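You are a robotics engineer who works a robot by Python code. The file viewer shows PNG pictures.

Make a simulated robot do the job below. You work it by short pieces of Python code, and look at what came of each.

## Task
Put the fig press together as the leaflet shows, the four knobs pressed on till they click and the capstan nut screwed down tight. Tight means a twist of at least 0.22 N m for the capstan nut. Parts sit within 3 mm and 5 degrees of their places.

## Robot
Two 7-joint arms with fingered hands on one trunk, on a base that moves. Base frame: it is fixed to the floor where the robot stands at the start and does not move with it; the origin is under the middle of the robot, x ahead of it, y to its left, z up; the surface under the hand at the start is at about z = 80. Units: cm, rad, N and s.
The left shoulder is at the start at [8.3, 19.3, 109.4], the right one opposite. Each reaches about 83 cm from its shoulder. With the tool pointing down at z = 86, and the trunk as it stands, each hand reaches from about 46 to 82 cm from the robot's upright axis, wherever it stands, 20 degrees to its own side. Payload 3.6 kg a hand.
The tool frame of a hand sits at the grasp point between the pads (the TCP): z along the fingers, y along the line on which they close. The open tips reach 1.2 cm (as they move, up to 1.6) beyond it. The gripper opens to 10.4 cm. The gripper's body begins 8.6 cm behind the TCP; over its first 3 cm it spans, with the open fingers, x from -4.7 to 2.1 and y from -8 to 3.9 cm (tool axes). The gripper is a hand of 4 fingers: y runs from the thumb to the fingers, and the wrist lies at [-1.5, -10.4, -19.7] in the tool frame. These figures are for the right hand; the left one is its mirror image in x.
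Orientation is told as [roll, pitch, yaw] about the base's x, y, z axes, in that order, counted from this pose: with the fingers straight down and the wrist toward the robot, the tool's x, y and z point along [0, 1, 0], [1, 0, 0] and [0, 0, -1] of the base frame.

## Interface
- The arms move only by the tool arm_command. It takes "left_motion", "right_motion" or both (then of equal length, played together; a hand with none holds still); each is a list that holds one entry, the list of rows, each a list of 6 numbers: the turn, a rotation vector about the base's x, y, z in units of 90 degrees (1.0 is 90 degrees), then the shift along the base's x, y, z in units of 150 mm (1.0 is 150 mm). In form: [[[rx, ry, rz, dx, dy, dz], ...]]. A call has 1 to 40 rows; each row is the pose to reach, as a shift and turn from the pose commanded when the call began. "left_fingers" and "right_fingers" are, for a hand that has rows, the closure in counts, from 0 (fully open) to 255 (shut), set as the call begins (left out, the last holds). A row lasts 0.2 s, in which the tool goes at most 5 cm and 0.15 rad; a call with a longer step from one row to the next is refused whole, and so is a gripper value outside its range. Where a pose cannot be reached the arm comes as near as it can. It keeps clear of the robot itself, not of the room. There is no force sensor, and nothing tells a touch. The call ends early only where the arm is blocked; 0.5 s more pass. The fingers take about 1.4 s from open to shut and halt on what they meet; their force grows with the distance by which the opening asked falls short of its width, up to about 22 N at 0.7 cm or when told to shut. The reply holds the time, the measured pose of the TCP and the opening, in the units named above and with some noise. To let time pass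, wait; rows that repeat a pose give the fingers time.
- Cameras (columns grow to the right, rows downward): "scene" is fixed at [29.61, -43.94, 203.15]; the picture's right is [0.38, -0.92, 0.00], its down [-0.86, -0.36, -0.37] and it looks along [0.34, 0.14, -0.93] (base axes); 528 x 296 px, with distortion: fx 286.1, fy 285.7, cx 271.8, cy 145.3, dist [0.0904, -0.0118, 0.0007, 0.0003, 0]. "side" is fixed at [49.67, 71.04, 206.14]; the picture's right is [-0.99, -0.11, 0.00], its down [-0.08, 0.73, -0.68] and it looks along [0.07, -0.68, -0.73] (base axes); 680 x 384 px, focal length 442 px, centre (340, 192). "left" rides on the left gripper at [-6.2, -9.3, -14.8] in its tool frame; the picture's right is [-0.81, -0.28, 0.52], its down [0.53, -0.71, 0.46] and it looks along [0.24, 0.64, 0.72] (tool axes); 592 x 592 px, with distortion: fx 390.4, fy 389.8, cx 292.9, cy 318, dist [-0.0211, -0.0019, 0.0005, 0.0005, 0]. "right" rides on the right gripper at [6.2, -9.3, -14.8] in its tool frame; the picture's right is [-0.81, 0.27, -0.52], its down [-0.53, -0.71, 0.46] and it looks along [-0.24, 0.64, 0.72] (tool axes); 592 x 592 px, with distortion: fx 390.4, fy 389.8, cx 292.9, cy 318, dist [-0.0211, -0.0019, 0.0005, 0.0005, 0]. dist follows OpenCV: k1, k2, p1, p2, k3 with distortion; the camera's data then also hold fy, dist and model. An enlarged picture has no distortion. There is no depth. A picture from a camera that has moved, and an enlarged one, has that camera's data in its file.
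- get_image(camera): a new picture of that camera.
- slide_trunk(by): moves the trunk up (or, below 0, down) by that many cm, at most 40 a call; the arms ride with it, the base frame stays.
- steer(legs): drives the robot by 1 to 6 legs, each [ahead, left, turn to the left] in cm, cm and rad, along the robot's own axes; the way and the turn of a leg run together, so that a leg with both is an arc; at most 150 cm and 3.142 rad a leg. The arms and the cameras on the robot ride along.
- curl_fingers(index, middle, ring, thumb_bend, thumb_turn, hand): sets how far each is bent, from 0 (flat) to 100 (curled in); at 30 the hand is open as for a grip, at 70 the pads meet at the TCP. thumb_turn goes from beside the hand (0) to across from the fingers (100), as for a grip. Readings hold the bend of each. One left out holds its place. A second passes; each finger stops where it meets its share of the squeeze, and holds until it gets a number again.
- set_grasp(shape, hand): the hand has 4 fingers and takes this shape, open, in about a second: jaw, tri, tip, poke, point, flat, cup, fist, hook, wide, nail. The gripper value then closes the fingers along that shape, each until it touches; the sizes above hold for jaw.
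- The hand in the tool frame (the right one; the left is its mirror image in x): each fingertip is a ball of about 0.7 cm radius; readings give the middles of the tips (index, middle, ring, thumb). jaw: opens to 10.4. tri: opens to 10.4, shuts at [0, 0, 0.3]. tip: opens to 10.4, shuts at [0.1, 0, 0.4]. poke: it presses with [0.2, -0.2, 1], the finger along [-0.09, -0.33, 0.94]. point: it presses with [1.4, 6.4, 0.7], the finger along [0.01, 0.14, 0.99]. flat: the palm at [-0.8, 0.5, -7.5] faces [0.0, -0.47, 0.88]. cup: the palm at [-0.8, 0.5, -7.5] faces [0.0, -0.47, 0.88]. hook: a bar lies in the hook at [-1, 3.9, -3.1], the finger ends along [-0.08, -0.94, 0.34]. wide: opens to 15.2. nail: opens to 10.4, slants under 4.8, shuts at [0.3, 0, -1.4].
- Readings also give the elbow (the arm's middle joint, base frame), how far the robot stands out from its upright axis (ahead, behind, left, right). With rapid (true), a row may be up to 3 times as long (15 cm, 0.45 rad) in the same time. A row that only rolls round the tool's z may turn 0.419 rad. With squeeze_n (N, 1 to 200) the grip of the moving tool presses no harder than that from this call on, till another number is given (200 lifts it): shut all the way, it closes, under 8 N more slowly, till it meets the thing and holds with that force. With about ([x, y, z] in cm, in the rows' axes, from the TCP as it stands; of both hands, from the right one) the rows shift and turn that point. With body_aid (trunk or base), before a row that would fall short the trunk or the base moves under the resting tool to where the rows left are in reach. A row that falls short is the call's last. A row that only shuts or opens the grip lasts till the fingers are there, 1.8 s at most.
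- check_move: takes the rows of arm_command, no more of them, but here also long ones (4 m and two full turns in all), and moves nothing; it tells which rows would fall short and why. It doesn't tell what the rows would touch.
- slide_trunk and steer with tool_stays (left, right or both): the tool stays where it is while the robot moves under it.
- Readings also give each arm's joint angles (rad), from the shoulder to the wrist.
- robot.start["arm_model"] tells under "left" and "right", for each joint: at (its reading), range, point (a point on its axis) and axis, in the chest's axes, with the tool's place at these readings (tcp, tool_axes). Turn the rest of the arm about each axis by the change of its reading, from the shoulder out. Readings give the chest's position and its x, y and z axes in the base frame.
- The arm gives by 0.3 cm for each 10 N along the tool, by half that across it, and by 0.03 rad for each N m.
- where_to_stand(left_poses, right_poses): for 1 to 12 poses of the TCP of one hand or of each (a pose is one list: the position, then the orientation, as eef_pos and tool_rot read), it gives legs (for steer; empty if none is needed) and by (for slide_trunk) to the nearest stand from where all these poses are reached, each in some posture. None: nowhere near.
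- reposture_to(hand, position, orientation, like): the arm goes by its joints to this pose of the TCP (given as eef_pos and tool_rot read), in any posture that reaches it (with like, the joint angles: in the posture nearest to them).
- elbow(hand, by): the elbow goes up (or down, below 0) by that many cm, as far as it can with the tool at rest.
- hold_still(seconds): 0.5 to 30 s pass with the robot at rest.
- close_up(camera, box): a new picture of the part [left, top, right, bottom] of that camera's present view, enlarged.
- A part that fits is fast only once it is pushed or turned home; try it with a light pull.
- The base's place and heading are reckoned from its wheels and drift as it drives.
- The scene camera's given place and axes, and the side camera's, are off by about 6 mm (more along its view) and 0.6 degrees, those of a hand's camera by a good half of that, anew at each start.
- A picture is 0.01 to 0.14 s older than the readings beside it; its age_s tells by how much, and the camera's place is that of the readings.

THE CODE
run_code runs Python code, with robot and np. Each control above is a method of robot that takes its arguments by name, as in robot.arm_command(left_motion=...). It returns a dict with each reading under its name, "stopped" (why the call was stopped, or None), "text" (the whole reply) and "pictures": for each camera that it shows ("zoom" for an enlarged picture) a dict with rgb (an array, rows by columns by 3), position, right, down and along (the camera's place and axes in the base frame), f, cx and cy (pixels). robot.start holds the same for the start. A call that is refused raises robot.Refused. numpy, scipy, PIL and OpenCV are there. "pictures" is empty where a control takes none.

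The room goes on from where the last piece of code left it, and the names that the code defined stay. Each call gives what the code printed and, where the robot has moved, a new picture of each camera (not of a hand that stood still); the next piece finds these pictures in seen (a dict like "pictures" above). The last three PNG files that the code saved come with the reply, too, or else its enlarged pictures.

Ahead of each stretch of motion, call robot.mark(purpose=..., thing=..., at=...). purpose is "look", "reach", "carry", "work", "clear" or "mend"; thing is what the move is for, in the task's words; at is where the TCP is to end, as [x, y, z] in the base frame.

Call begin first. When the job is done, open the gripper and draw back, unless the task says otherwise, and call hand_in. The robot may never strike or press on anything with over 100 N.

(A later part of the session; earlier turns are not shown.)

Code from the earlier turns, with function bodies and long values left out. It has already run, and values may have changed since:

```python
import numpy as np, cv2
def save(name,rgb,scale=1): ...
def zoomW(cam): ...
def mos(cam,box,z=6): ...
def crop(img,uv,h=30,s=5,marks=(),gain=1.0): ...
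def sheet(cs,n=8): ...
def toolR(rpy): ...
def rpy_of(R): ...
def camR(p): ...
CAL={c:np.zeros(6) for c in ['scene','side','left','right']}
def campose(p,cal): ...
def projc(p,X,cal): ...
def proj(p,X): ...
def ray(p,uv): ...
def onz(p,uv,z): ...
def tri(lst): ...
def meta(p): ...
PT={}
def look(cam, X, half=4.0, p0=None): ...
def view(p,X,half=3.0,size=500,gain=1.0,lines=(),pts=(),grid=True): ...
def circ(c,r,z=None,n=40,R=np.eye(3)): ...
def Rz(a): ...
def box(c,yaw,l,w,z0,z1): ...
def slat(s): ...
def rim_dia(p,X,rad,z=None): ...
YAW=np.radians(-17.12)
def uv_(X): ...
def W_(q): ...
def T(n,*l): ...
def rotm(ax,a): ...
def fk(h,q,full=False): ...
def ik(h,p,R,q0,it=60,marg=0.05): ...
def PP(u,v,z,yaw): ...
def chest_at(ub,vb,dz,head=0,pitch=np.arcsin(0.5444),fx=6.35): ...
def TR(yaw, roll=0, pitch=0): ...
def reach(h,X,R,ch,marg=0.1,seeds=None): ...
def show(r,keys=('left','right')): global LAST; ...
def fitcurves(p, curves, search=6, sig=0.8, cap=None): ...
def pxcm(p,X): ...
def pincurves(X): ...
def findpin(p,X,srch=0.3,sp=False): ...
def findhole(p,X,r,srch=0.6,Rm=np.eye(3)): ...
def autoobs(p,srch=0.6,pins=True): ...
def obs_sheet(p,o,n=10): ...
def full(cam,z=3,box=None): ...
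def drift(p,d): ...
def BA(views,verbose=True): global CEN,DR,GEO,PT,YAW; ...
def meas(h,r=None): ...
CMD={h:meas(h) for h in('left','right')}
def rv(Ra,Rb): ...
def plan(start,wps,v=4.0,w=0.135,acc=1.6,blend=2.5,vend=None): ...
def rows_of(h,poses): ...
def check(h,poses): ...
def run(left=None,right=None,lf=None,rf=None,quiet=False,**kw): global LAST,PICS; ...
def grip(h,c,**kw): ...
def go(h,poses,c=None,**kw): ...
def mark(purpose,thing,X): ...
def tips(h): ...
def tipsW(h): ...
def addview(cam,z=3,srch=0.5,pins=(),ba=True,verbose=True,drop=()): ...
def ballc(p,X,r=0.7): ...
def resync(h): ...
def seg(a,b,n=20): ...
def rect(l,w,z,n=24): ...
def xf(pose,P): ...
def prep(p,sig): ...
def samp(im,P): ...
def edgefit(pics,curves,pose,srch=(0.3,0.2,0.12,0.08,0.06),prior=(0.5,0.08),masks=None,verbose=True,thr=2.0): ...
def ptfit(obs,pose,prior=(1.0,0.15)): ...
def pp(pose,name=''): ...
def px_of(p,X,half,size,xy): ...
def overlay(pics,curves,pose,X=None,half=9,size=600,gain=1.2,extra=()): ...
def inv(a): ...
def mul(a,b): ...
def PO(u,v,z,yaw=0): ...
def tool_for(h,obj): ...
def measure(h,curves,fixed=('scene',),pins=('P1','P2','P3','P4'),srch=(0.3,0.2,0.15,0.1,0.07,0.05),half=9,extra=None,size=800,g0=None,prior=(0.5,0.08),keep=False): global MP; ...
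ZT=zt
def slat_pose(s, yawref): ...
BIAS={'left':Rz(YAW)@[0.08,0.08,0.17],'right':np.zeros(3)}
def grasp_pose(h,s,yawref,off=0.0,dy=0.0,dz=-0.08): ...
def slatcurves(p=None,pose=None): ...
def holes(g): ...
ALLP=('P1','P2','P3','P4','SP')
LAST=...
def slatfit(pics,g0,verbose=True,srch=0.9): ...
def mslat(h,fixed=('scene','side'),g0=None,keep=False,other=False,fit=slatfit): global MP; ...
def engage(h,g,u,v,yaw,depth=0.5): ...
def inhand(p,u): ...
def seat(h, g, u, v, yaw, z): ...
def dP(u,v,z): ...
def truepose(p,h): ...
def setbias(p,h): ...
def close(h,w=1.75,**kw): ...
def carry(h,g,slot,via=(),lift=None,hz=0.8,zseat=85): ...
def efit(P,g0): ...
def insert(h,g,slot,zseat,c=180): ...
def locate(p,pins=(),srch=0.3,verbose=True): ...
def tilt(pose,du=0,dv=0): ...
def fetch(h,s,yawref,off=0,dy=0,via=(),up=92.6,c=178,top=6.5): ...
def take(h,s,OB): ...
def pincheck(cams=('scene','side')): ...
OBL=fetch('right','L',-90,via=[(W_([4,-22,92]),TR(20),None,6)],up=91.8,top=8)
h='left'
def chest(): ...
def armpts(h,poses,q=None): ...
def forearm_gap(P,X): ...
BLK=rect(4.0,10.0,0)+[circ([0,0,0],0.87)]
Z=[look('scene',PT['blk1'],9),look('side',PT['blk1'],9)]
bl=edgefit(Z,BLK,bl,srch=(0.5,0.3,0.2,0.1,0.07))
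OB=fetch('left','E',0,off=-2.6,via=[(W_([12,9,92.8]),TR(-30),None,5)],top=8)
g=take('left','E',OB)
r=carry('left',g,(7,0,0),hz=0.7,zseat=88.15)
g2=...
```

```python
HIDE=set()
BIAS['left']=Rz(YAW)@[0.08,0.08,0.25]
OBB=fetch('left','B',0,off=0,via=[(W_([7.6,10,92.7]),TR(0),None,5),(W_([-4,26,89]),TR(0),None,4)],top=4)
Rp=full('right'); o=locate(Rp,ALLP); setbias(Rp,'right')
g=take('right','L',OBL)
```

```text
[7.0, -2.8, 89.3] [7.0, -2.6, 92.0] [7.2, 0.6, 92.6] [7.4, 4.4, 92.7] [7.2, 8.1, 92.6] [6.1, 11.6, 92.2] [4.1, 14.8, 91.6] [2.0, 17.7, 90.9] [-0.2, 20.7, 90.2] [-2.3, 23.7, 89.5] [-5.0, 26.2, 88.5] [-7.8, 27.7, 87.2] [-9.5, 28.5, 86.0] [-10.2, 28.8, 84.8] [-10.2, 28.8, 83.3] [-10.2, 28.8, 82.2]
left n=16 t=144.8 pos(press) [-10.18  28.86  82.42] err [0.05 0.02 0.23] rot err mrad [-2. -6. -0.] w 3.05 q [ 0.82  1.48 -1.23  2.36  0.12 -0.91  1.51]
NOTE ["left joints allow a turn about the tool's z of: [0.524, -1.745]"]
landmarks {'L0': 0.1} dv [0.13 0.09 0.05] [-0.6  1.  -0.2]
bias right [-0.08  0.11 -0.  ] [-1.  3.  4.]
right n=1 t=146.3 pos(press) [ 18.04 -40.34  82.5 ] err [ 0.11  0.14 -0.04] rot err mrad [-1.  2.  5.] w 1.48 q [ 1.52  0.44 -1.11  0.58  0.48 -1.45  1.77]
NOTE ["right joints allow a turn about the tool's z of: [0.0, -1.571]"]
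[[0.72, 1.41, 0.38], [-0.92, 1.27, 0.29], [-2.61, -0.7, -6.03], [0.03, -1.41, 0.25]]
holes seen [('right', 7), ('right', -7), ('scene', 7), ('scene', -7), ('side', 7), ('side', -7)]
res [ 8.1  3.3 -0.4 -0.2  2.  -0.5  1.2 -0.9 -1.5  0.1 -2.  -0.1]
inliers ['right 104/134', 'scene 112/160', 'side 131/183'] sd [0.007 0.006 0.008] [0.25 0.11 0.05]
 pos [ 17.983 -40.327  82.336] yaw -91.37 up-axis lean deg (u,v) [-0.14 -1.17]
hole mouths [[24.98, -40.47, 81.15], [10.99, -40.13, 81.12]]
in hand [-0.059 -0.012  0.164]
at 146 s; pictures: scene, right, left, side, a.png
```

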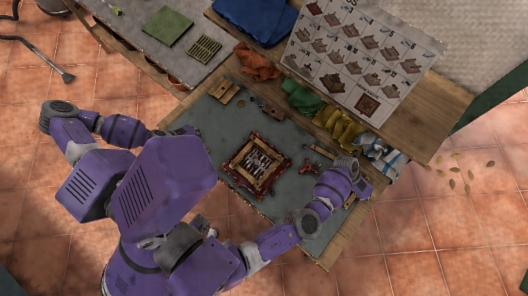

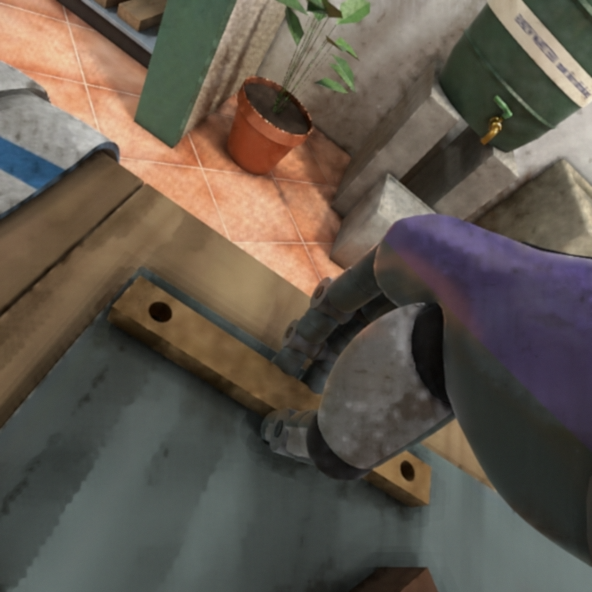

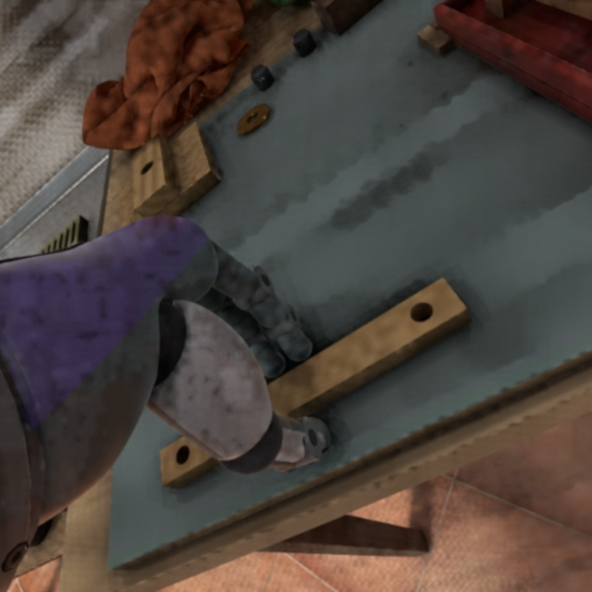

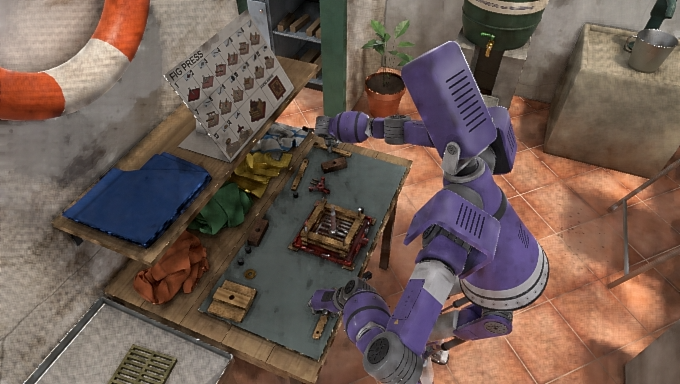

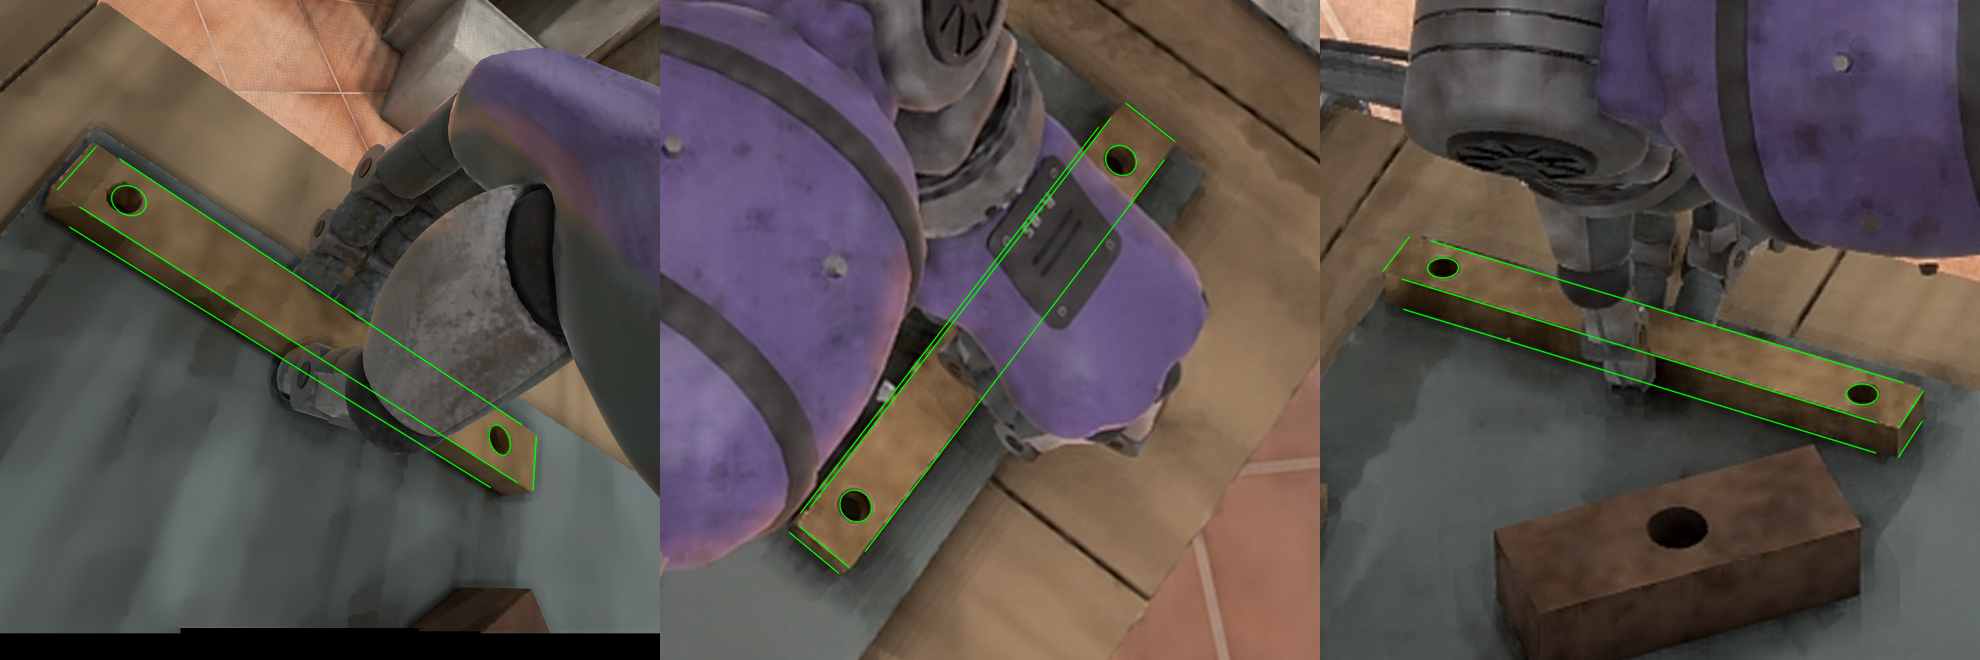

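```python
HIDE={'P3','P4'}
r=carry('right',g,(-7,0,0),lift=(W_([16.5,-39.8,92.8]),TR(-84),None,6),via=[(W_([3,-26,93.2]),TR(-32),None,7),(W_([-4.0,-12.5,93.2]),TR(-3),None,6)],hz=0.7,zseat=88.15)
if r is not None:
    g2=mslat('right')
    H=holes(g2)
    if np.abs(H[:,0]+7).max()<0.9:
        g2,ok=insert('right',g2,(-7,0,0),88.2); print(ok)
```

```text
[17.8, -40.2, 83.5] [17.4, -40.1, 86.2] [16.7, -39.6, 89.6] [15.0, -38.0, 92.1] [13.0, -36.1, 92.7] [11.1, -34.1, 92.8] [9.1, -32.2, 92.8] [7.2, -30.2, 92.9] [5.2, -28.1, 92.9] [3.3, -25.7, 93.0] [1.5, -22.9, 93.0] [-0.3, -19.8, 93.0] [-1.9, -16.7, 93.0] [-3.4, -13.4, 93.0] [-4.6, -10.1, 93.0] [-5.5, -6.6, 93.0] [-6.3, -3.2, 93.0] [-6.8, -0.7, 93.0] [-7.0, 0.0, 92.3]
right n=19 t=150.6 pos(press) [-6.86 -0.03 92.54] err [-0.01  0.02 -0.01] rot err mrad [-2.  4.  1.] w 1.48 q [ 1.42  0.43 -1.44  2.35  0.42 -1.92  1.57]
NOTE ["right joints allow a turn about the tool's z of: [1.047, -4.712]"]
[[0.72, 1.41, 0.38], [-0.92, 1.27, 0.29], [-2.47, -0.44, -6.42], [0.03, -1.41, 0.25]]
landmarks {'blk1': 0.4, 'wash': 0.3, 'P1': 0.3} dv [-0.07 -0.03  0.03] [ 0.5  0.5 -0.3]
holes seen [('right', 7), ('right', -7), ('scene', 7), ('side', 7)]
res [ 0.  -0.2 -0.   0.   0.1  0.3  0.1  0.1]
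inliers ['right 95/147', 'scene 93/132', 'side 105/157'] sd [0.004 0.005 0.008] [0.1  0.26 0.04]
 pos [-6.902 -0.087 92.521] yaw 0.15 up-axis lean deg (u,v) [ 0.89 -0.05]
hole mouths [[-6.94, 6.91, 91.33], [-6.9, -7.09, 91.32]]
right n=3 t=151.6 pos(press) [-7.06  0.12 90.98] err [-0.11  0.08 -0.14] rot err mrad [-2.  8.  3.] w 1.48 q [ 1.39  0.44 -1.48  2.33  0.36 -1.89  1.57]
NOTE ["right joints allow a turn about the tool's z of: [0.175, -4.712]"]
landmarks {'blk1': 0.6, 'P1': 0.5} dv [0.01 0.1  0.01] [1.  0.6 0.5]
holes seen [('right', -7), ('scene', 7), ('side', 7)]
res [ 0.   0.  -0.1  0.1 -0.1 -0. ]
inliers ['right 98/149', 'scene 93/157', 'side 91/150'] sd [0.004 0.005 0.008] [0.1  0.28 0.04]
 pos [-6.933 -0.011 90.91 ] yaw 0.25 up-axis lean deg (u,v) [-0.73 -0.3 ]
hole mouths [[-6.95, 6.99, 89.75], [-6.89, -7.0, 89.67]]
right n=3 t=152.6 pos(press) [-6.99  0.07 88.29] err [ 0.02  0.01 -0.12] rot err mrad [-1.  2.  1.] w 1.48 q [ 1.35  0.44 -1.52  2.28  0.3  -1.83  1.58]
NOTE ["right joints allow a turn about the tool's z of: [0.175, -4.712]"]
landmarks {'blk1': 0.5, 'P1': 0.4} dv [-0.04  0.08  0.02] [0.8 0.2 0.4]
inliers ['right 65/139', 'scene 89/158', 'side 100/153'] sd [0.005 0.006 0.009] [0.13 0.31 0.05]
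 pos [-6.96  -0.051 88.216] yaw -0.11 up-axis lean deg (u,v) [ 0.24 -0.01]
hole mouths [[-6.95, 6.95, 87.02], [-6.98, -7.05, 87.02]]
right n=1 t=153.9 pos(press) [-7.01  0.11 88.3 ] err [ 0.01  0.06 -0.11] rot err mrad [1. 2. 1.] w 3.14 q [ 1.35  0.44 -1.52  2.28  0.29 -1.83  1.58]
NOTE ["right joints allow a turn about the tool's z of: [0.175, -4.712]"]
True
at 154 s; pictures: scene, right, side, a.png
```

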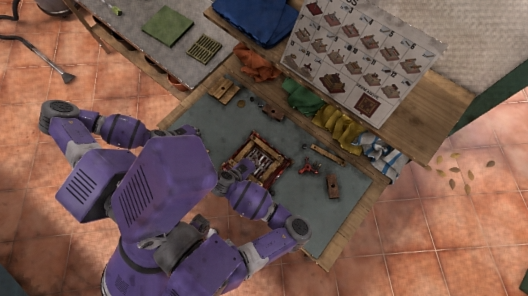

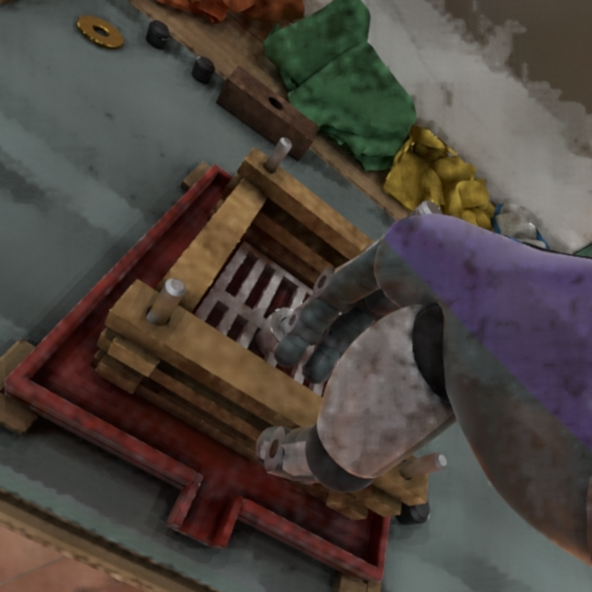

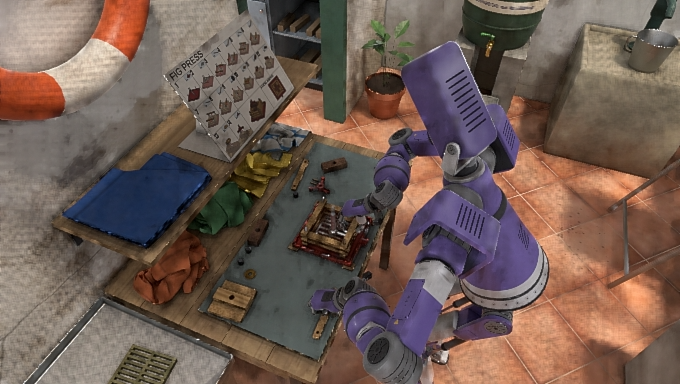

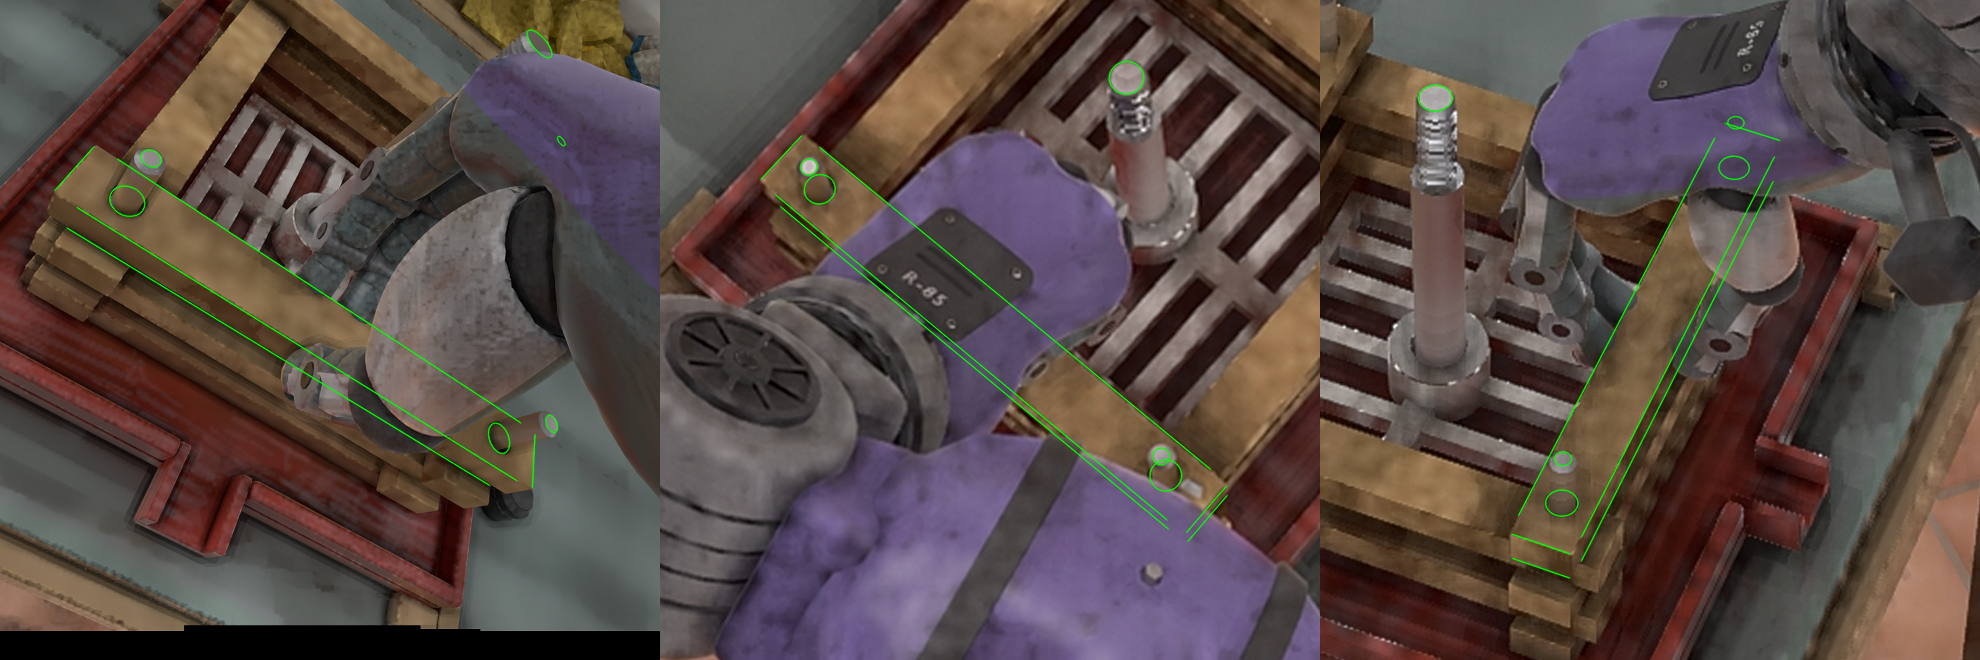

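```python
HIDE=set()
BIAS['right']=Rz(YAW)@[0.05,0.05,-0.05]
OB=fetch('right','F',0,via=[(W_([-4.5,-11,92.7]),TR(2),None,6)],top=8)
g=take('right','F',OB)
```

```text
[-7.0, 0.1, 89.7] [-6.9, -0.4, 92.3] [-6.1, -3.9, 92.6] [-5.0, -7.6, 92.6] [-2.9, -10.7, 92.5] [0.3, -12.8, 92.3] [3.8, -14.2, 92.1] [7.3, -15.5, 91.8] [10.9, -16.9, 91.5] [14.4, -18.2, 91.2] [18.0, -19.6, 90.9] [21.3, -20.8, 90.5] [22.9, -21.5, 89.4] [23.6, -21.7, 88.1] [23.8, -21.8, 86.6] [23.8, -21.8, 85.1] [23.8, -21.8, 83.6] [23.8, -21.8, 82.5]
right n=18 t=158.0 pos(press) [ 23.82 -21.9   82.27] err [ 0.06 -0.11 -0.22] rot err mrad [ 1.  2. -0.] w 3.2 q [ 1.51  0.55 -1.28  0.96  1.   -0.74  0.36]
NOTE ["right joints allow a turn about the tool's z of: [1.222, -0.524]"]
right n=1 t=158.7 pos(press) [ 23.82 -21.93  82.31] err [ 0.06 -0.14 -0.18] rot err mrad [ 1.  1. -2.] w 2.03 q [ 1.51  0.55 -1.28  0.96  1.   -0.74  0.36]
NOTE ["right joints allow a turn about the tool's z of: [1.222, -0.524]"]
right n=2 t=159.6 pos(press) [ 23.96 -21.72  82.47] err [ 0.19  0.06 -0.02] rot err mrad [ 3. -1. -1.] w 1.54 q [ 1.51  0.55 -1.28  0.96  1.   -0.74  0.36]
NOTE ["right joints allow a turn about the tool's z of: [1.222, -0.524]"]
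[[0.79, 1.35, 0.46], [-0.87, 1.4, 0.37], [-2.53, -0.76, -5.87], [-0.01, -1.61, 0.25]]
holes seen [('right', 7), ('right', -7), ('scene', 7), ('scene', -7), ('side', 7)]
res [-0.6  0.  -0.  -0.   0.5  0.3  0.3  0.3 -0.6 -0.4]
inliers ['right 96/157', 'scene 120/161', 'side 107/166'] sd [0.005 0.005 0.01 ] [0.08 0.29 0.05]
 pos [ 23.863 -21.704  82.386] yaw 9.80 up-axis lean deg (u,v) [1.49 0.32]
hole mouths [[22.64, -14.81, 81.18], [25.02, -28.61, 81.19]]
in hand [ 0.029 -0.09   0.084]
at 160 s; pictures: scene, right, side, a.png
```

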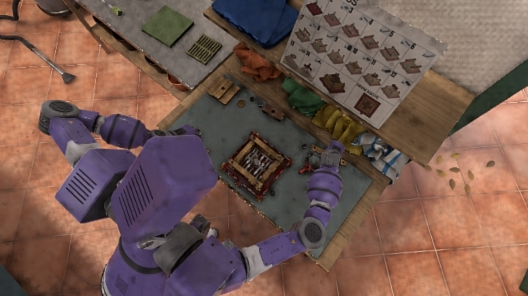

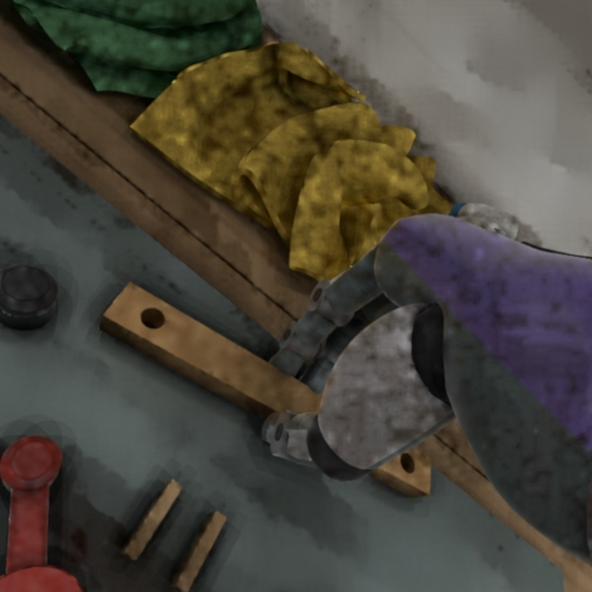

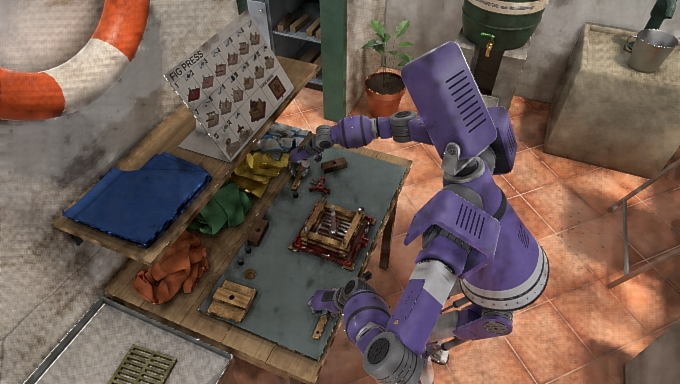

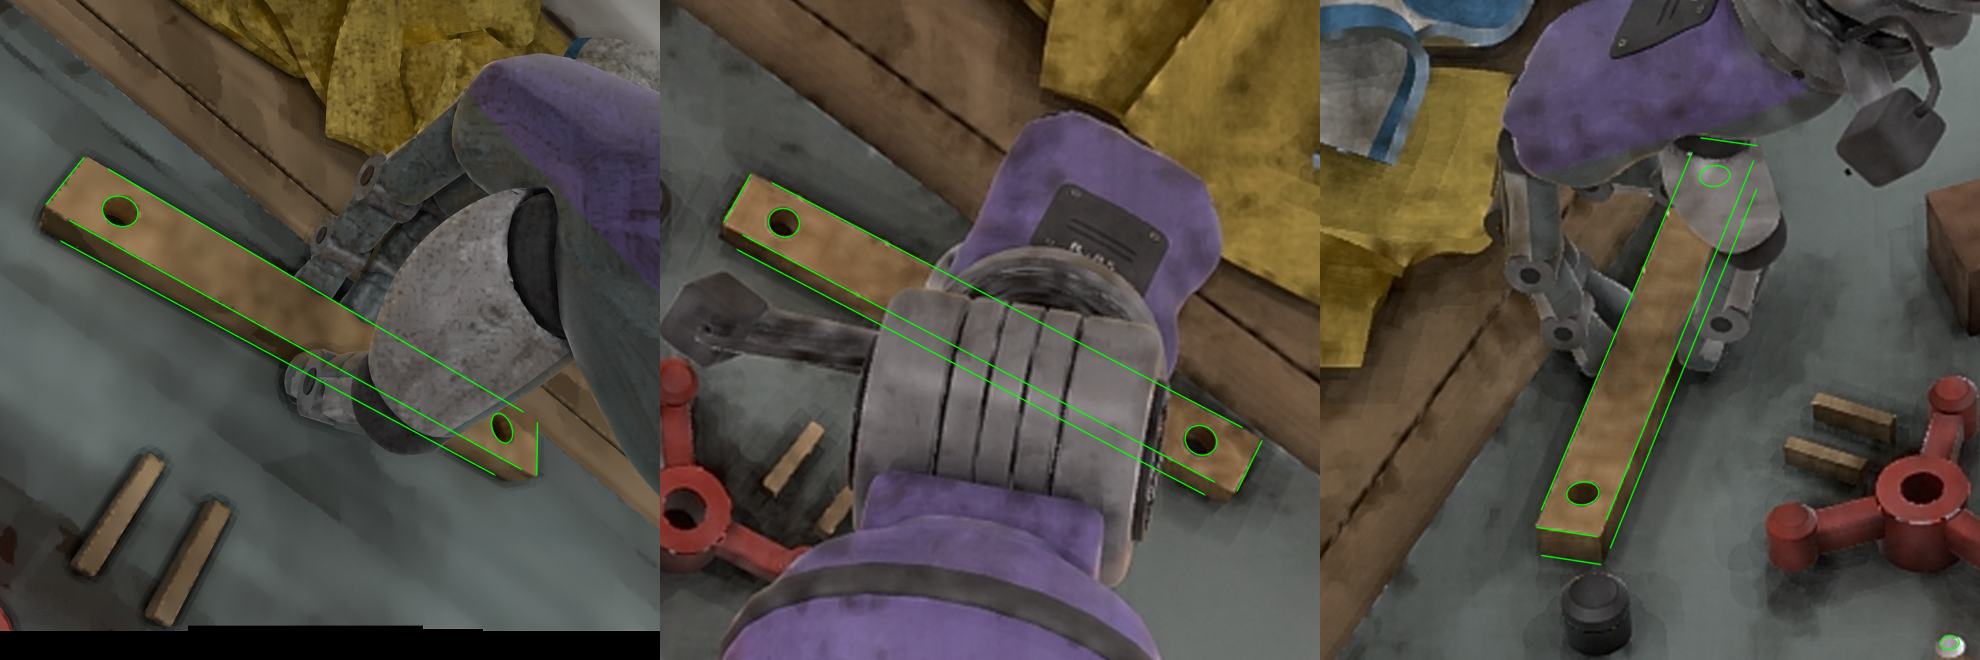

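```python
HIDE={'P2','P4'}
r=carry('right',g,(0,-7,90),lift=(W_([22.5,-21.7,93.0]),TR(10),None,6),hz=0.7,zseat=89.35)
if r is not None:
    g2=mslat('right')
    H=holes(g2)
    if np.abs(H[:,1]+7).max()<0.9:
        g2,ok=insert('right',g2,(0,-7,90),89.42); print(ok)
```

```text
[23.7, -21.7, 83.6] [23.4, -21.7, 86.2] [22.8, -21.5, 89.6] [21.0, -20.5, 92.3] [18.8, -19.2, 92.9] [16.7, -17.8, 92.9] [14.6, -16.4, 93.0] [12.5, -15.0, 93.0] [10.4, -13.7, 93.0] [8.3, -12.3, 93.0] [6.1, -11.0, 93.0] [4.0, -9.6, 93.0] [1.9, -8.2, 93.0] [0.4, -7.3, 93.0] [0.0, -7.0, 92.3]
right n=15 t=163.0 pos(press) [ 0.21 -7.11 92.32] err [ 0.15  0.01 -0.12] rot err mrad [-3.  1.  3.] w 1.35 q [ 1.51  0.82 -1.26  1.84  1.66 -1.06 -0.68]
NOTE ["right joints allow a turn about the tool's z of: [2.967, -2.618]"]
[[0.93, 1.3, 0.38], [-0.87, 1.4, 0.37], [-2.51, -0.55, -6.49], [-0.08, -1.53, 0.2]]
landmarks {'B0': 0.2, 'B1': 0.3, 'P3': 0.4} dv [-0.1  -0.03 -0.03] [1.1 0.4 0.6]
holes seen [('right', 7), ('right', -7), ('scene', 7), ('side', 7), ('side', -7)]
res [ 0.3 -0.1 -1.5 -0.7  0.7  0.3 -0.2  0.2 -0.4 -2.1]
inliers ['right 84/151', 'scene 94/170', 'side 126/176'] sd [0.005 0.003 0.005] [0.27 0.09 0.03]
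 pos [ 0.138 -7.205 92.241] yaw 91.31 up-axis lean deg (u,v) [-0.14 -0.54]
hole mouths [[-6.86, -7.35, 91.02], [7.14, -7.03, 91.06]]
right n=4 t=164.2 pos(press) [-0.06 -6.75 91.14] err [ 0.01  0.15 -0.16] rot err mrad [-3.  1.  3.] w 1.38 q [ 1.52  0.82 -1.3   1.85  1.62 -1.02 -0.65]
NOTE ["right joints allow a turn about the tool's z of: [2.967, -2.793]"]
landmarks {'B0': 0.2, 'B1': 0.2, 'plate': 0.3, 'P3': 0.5} dv [-0.13 -0.11 -0.07] [ 0.6  0.8 -0.6]
holes seen [('right', 7), ('right', -7), ('scene', 7), ('side', 7), ('side', -7)]
res [-1.  -0.5 -0.4  0.   0.5 -0.3 -0.6  0.1 -1.2 -0.5]
inliers ['right 94/152', 'scene 116/163', 'side 127/184'] sd [0.004 0.003 0.005] [0.26 0.09 0.03]
 pos [-0.01  -7.003 91.124] yaw 89.38 up-axis lean deg (u,v) [-0.54 -1.01]
hole mouths [[-7.0, -6.9, 89.86], [7.0, -7.06, 89.99]]
right n=2 t=165.0 pos(press) [-0.   -6.75 89.4 ] err [ 0.06  0.15 -0.19] rot err mrad [-4. -0.  0.] w 1.38 q [ 1.49  0.8  -1.31  1.82  1.61 -1.02 -0.67]
NOTE ["right joints allow a turn about the tool's z of: [3.142, -2.618]"]
landmarks {'B0': 0.3, 'B1': 0.3, 'plate': 0.4, 'P3': 0.7} dv [-0.19  0.04 -0.  ] [ 1.3  1.2 -0.7]
inliers ['right 87/144', 'scene 93/166', 'side 111/179'] sd [0.005 0.003 0.005] [0.26 0.09 0.03]
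 pos [-0.058 -7.023 89.336] yaw 89.71 up-axis lean deg (u,v) [-0.14 -0.7 ]
hole mouths [[-7.05, -6.97, 88.12], [6.95, -7.04, 88.15]]
right n=1 t=166.4 pos(press) [-0.01 -6.76 89.43] err [ 0.06  0.13 -0.16] rot err mrad [-2. -0.  0.] w 3.03 q [ 1.49  0.8  -1.31  1.82  1.61 -1.02 -0.67]
NOTE ["right joints allow a turn about the tool's z of: [3.142, -2.618]"]
True
at 166 s; pictures: scene, right, side, a.png
```

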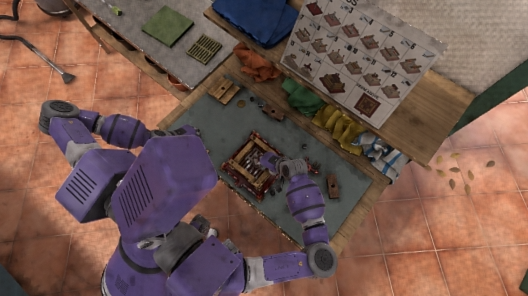

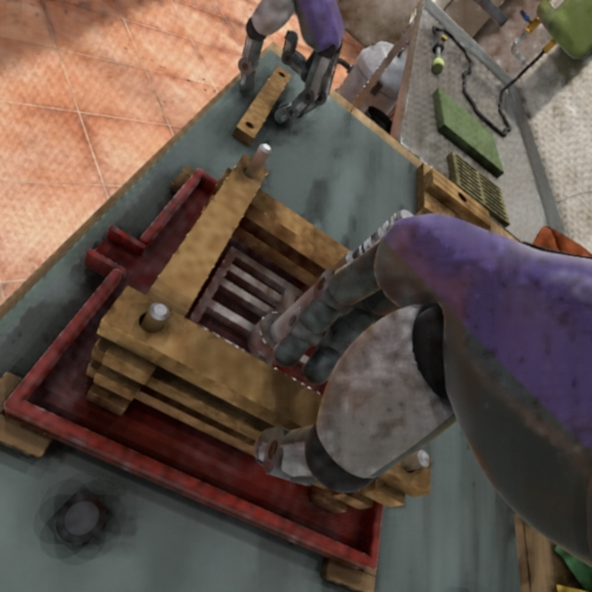

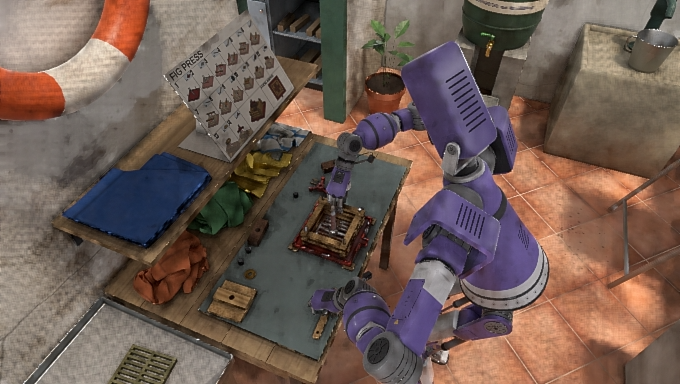

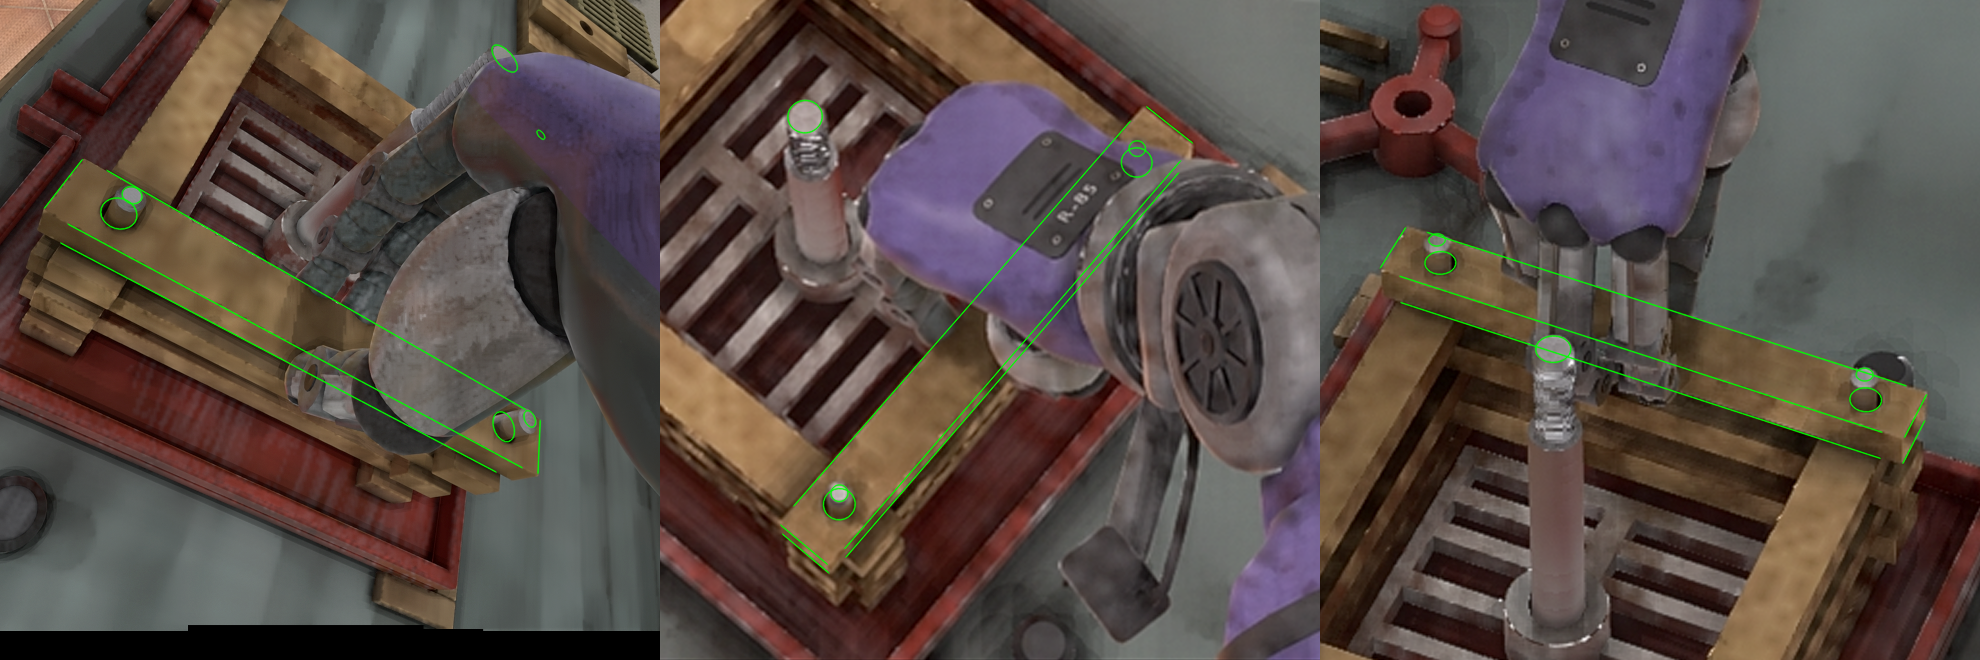

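```python
ZM=GEO[0]-1.2; print('mat',ZM)
Rp=full('right'); HIDE=set(); o=locate(Rp,ALLP)
KG={'k1':(23.85,23.1),'k2':(23.9,17.8),'k3':(20.4,-10.9),'k4':(-4.9,-13.45)}
def knobc(r0=1.0,rt=0.65,H=1.7,h1=1.4,r1=0.95): return [circ([0,0,0],rt),circ([0,0,h1-H],r1),circ([0,0,-H],r0)]
cs=[]
for k,(u,v) in KG.items():
    X=W_([u,v,ZM+1.7])
    for cam in(['scene','side']+(['right'] if k=='k4' else ['left'] if k in('k1',) else [])):
        z=look(cam,X,2)
        if cam=='right': z['dv']=Rp['dv']
        im=view(z,X-[0,0,0.8],1.7,400,2.0,lines=[xf((X,np.eye(3)),c) for c in knobc()],grid=False); cv2.putText(im,k+cam,(4,14),0,0.5,(255,255,255)); cs.append(im)
save('a.png',sheet(cs,5))
z=look('right',W_([-4.9,-13.45,82]),2); z['dv']=Rp['dv']; ZK4=z
X=W_([20.4,-10.9,ZM+1.7])
save('b.png',sheet([view(ZT,X-[0,0,0.8],2,700,2.0,lines=[xf((X,np.eye(3)),c) for c in knobc()],grid=False),view(ZT,X-[0,0,0.8],2,700,2.0,grid=False)],2))
```

```text
mat 81.13652796602972
landmarks {'B0': 0.3, 'B1': 0.2, 'plate': 0.5, 'P3': 0.6, 'P4': 0.2} dv [-0.2   0.02  0.01] [ 1.1  1.7 -0.4]
at 166 s; pictures: a.png, b.png
```

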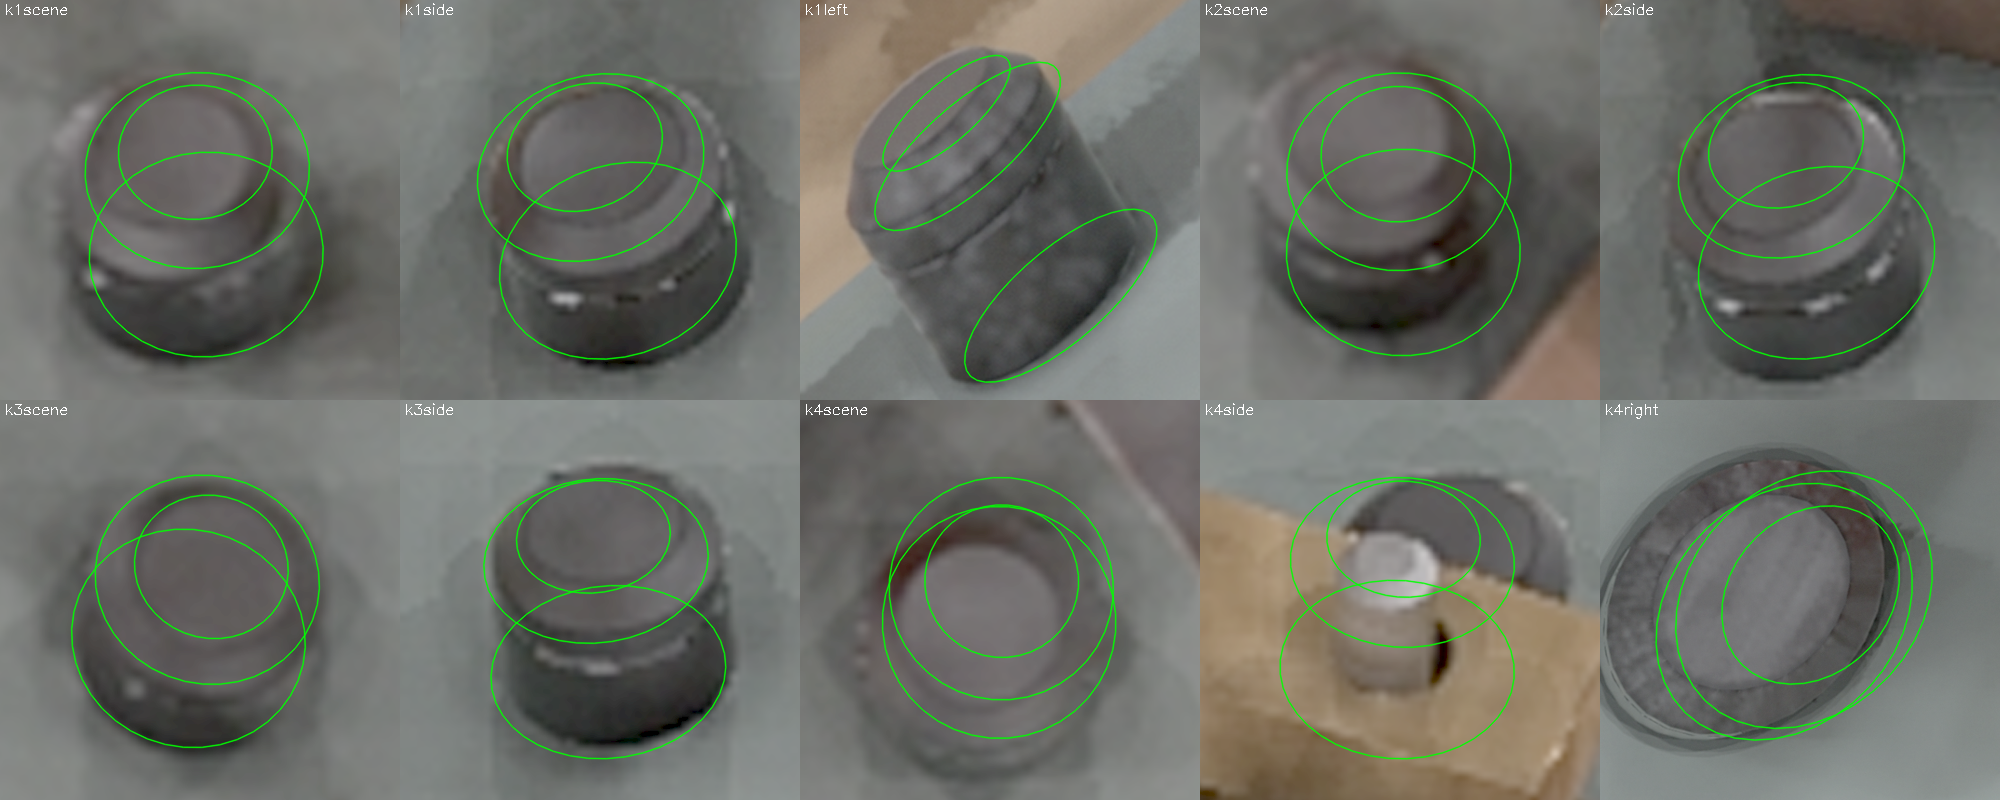

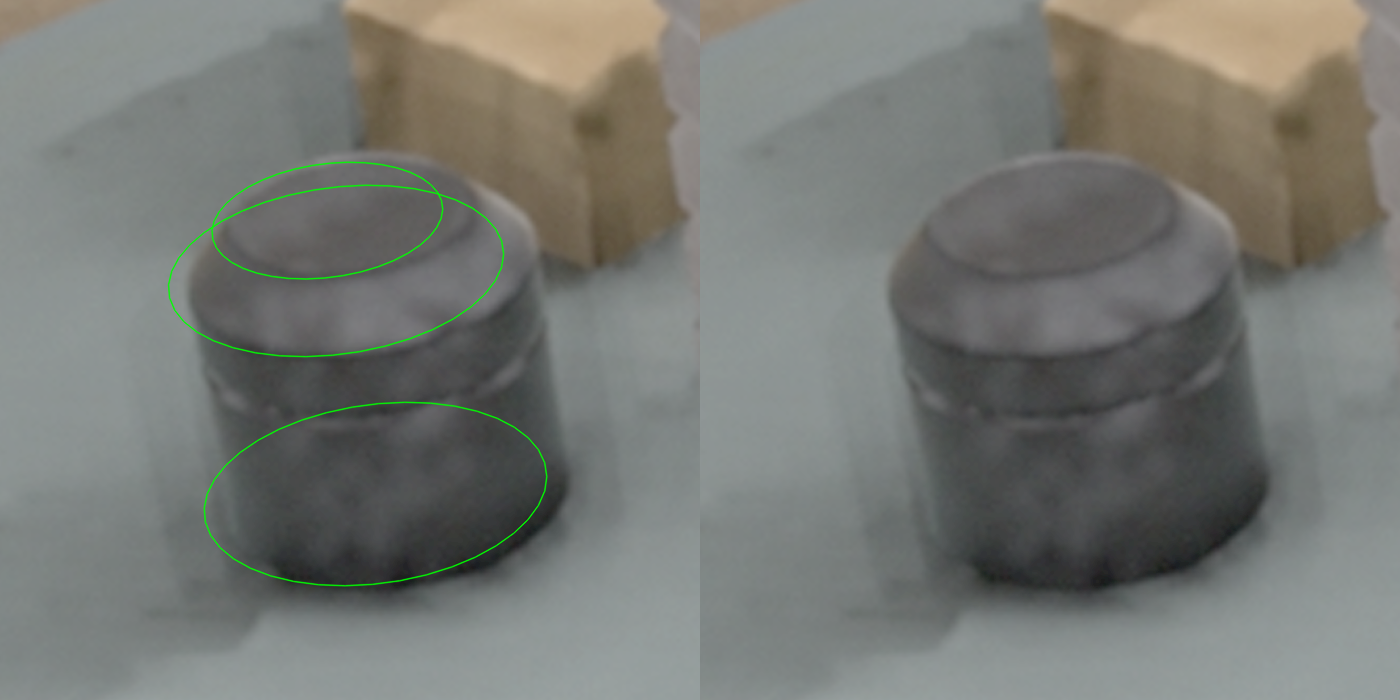

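```python
KH=1.75
def arc(r,z,a0,a1,n=16):
    a=np.linspace(a0,a1,n); return np.c_[r*np.cos(a),r*np.sin(a),np.full(n,z)]
def knobcurves(p,pose):
    C=pose[1].T@(campose(p,CAL[p['cam']]+p.get('dv',0))[0]-pose[0]); az=np.arctan2(C[1],C[0]); el=np.degrees(np.arctan2(C[2],np.hypot(C[0],C[1])))
    cv=[circ([0,0,0],0.7,n=28)[:-1]]
    cv.append(circ([0,0,-0.3],1.0,n=32)[:-1] if el>47 else arc(1.0,-0.3,az-1.9,az+1.9,22))
    if el<78:
        cv.append(arc(1.0,-KH,az-1.4,az+1.4)); 
        for s_ in(1,-1):
            a=az+s_*np.arccos(1/np.hypot(C[0],C[1])); cv.append(seg([np.cos(a),np.sin(a),-0.35],[np.cos(a),np.sin(a),-KH],7))
    return cv
def cfit(pics,curves,g0,srch=0.5,tilt=1e-3,dz=0.2,verbose=True):
    # coarse grid search on edge strength, then edge fit
    best=None
    G=[]
    for p in pics:
        k=pxcm(p,g0[0]); im=prep(p,round(max(0.7,k/30),1)); G.append((p,im,curves(p,g0) if callable(curves) else curves))
    def score(D):
        s=np.zeros(len(D))
        for p,im,cv in G:
            U=[];N=[];P=[]
            for c in cv:
                u=proj(p,xf(g0,c)); t=np.gradient(u,axis=0); n=np.c_[t[:,1],-t[:,0]]; n/=np.linalg.norm(n,axis=1)[:,None]+1e-9; N.append(n); P.append(xf(g0,c))
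            N=np.vstack(N);P=np.vstack(P); e=max(0.6,pxcm(p,g0[0])/40)
            Q=proj(p,P[None]+D[:,None]); g=np.linalg.norm(samp(im,Q+e*N)-samp(im,Q-e*N),axis=-1)
            s+=np.sqrt(np.minimum(g,25)).mean(1)
        return s
    a=np.arange(-srch,srch+1e-6,0.04); b=np.arange(-dz,dz+1e-6,0.05) if dz>0 else [0]
    D=np.stack(np.meshgrid(a,a,b),-1).reshape(-1,3)
    s=np.concatenate([score(D[i:i+4000]) for i in range(0,len(D),4000)]); d=D[s.argmax()]
    return edgefit(pics,curves,(g0[0]+d,g0[1]),srch=(0.08,0.06,0.05),prior=(0.15,tilt),verbose=verbose,thr=0.8)
KN={};cs=[]
for k,(u,v) in KG.items():
    g0=(W_([u,v,ZM+KH]),np.eye(3))
    P=[look('scene',g0[0],2)]+([look('side',g0[0],2)] if k!='k4' else [ZK4])
    KN[k]=cfit(P,knobcurves,g0,0.6); pp(KN[k],k)
    cs+=overlay(P,knobcurves,KN[k],X=KN[k][0]-[0,0,0.8],half=1.7,size=400,gain=2)
save('a.png',sheet(cs,4))
```

```text
inliers ['scene 59/88', 'side 56/90'] sd [0.009 0.009 0.017] [0.06 0.06 0.06]
k1 pos [23.589 23.183 82.978] yaw 16.82 up-axis lean deg (u,v) [-0.  0.]
inliers ['scene 49/90', 'side 46/90'] sd [0.01  0.01  0.018] [0.06 0.06 0.06]
k2 pos [23.823 18.097 82.974] yaw 16.82 up-axis lean deg (u,v) [-0.  0.]
inliers ['scene 51/90', 'side 55/80'] sd [0.01  0.011 0.018] [0.06 0.06 0.06]
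k3 pos [ 20.305 -10.974  83.009] yaw 16.82 up-axis lean deg (u,v) [-0. -0.]
inliers ['scene 35/60', 'right 47/60'] sd [0.007 0.006 0.061] [0.06 0.06 0.06]
k4 pos [ -5.322 -13.575  82.853] yaw 16.82 up-axis lean deg (u,v) [0. 0.]
at 166 s; pictures: a.png
```

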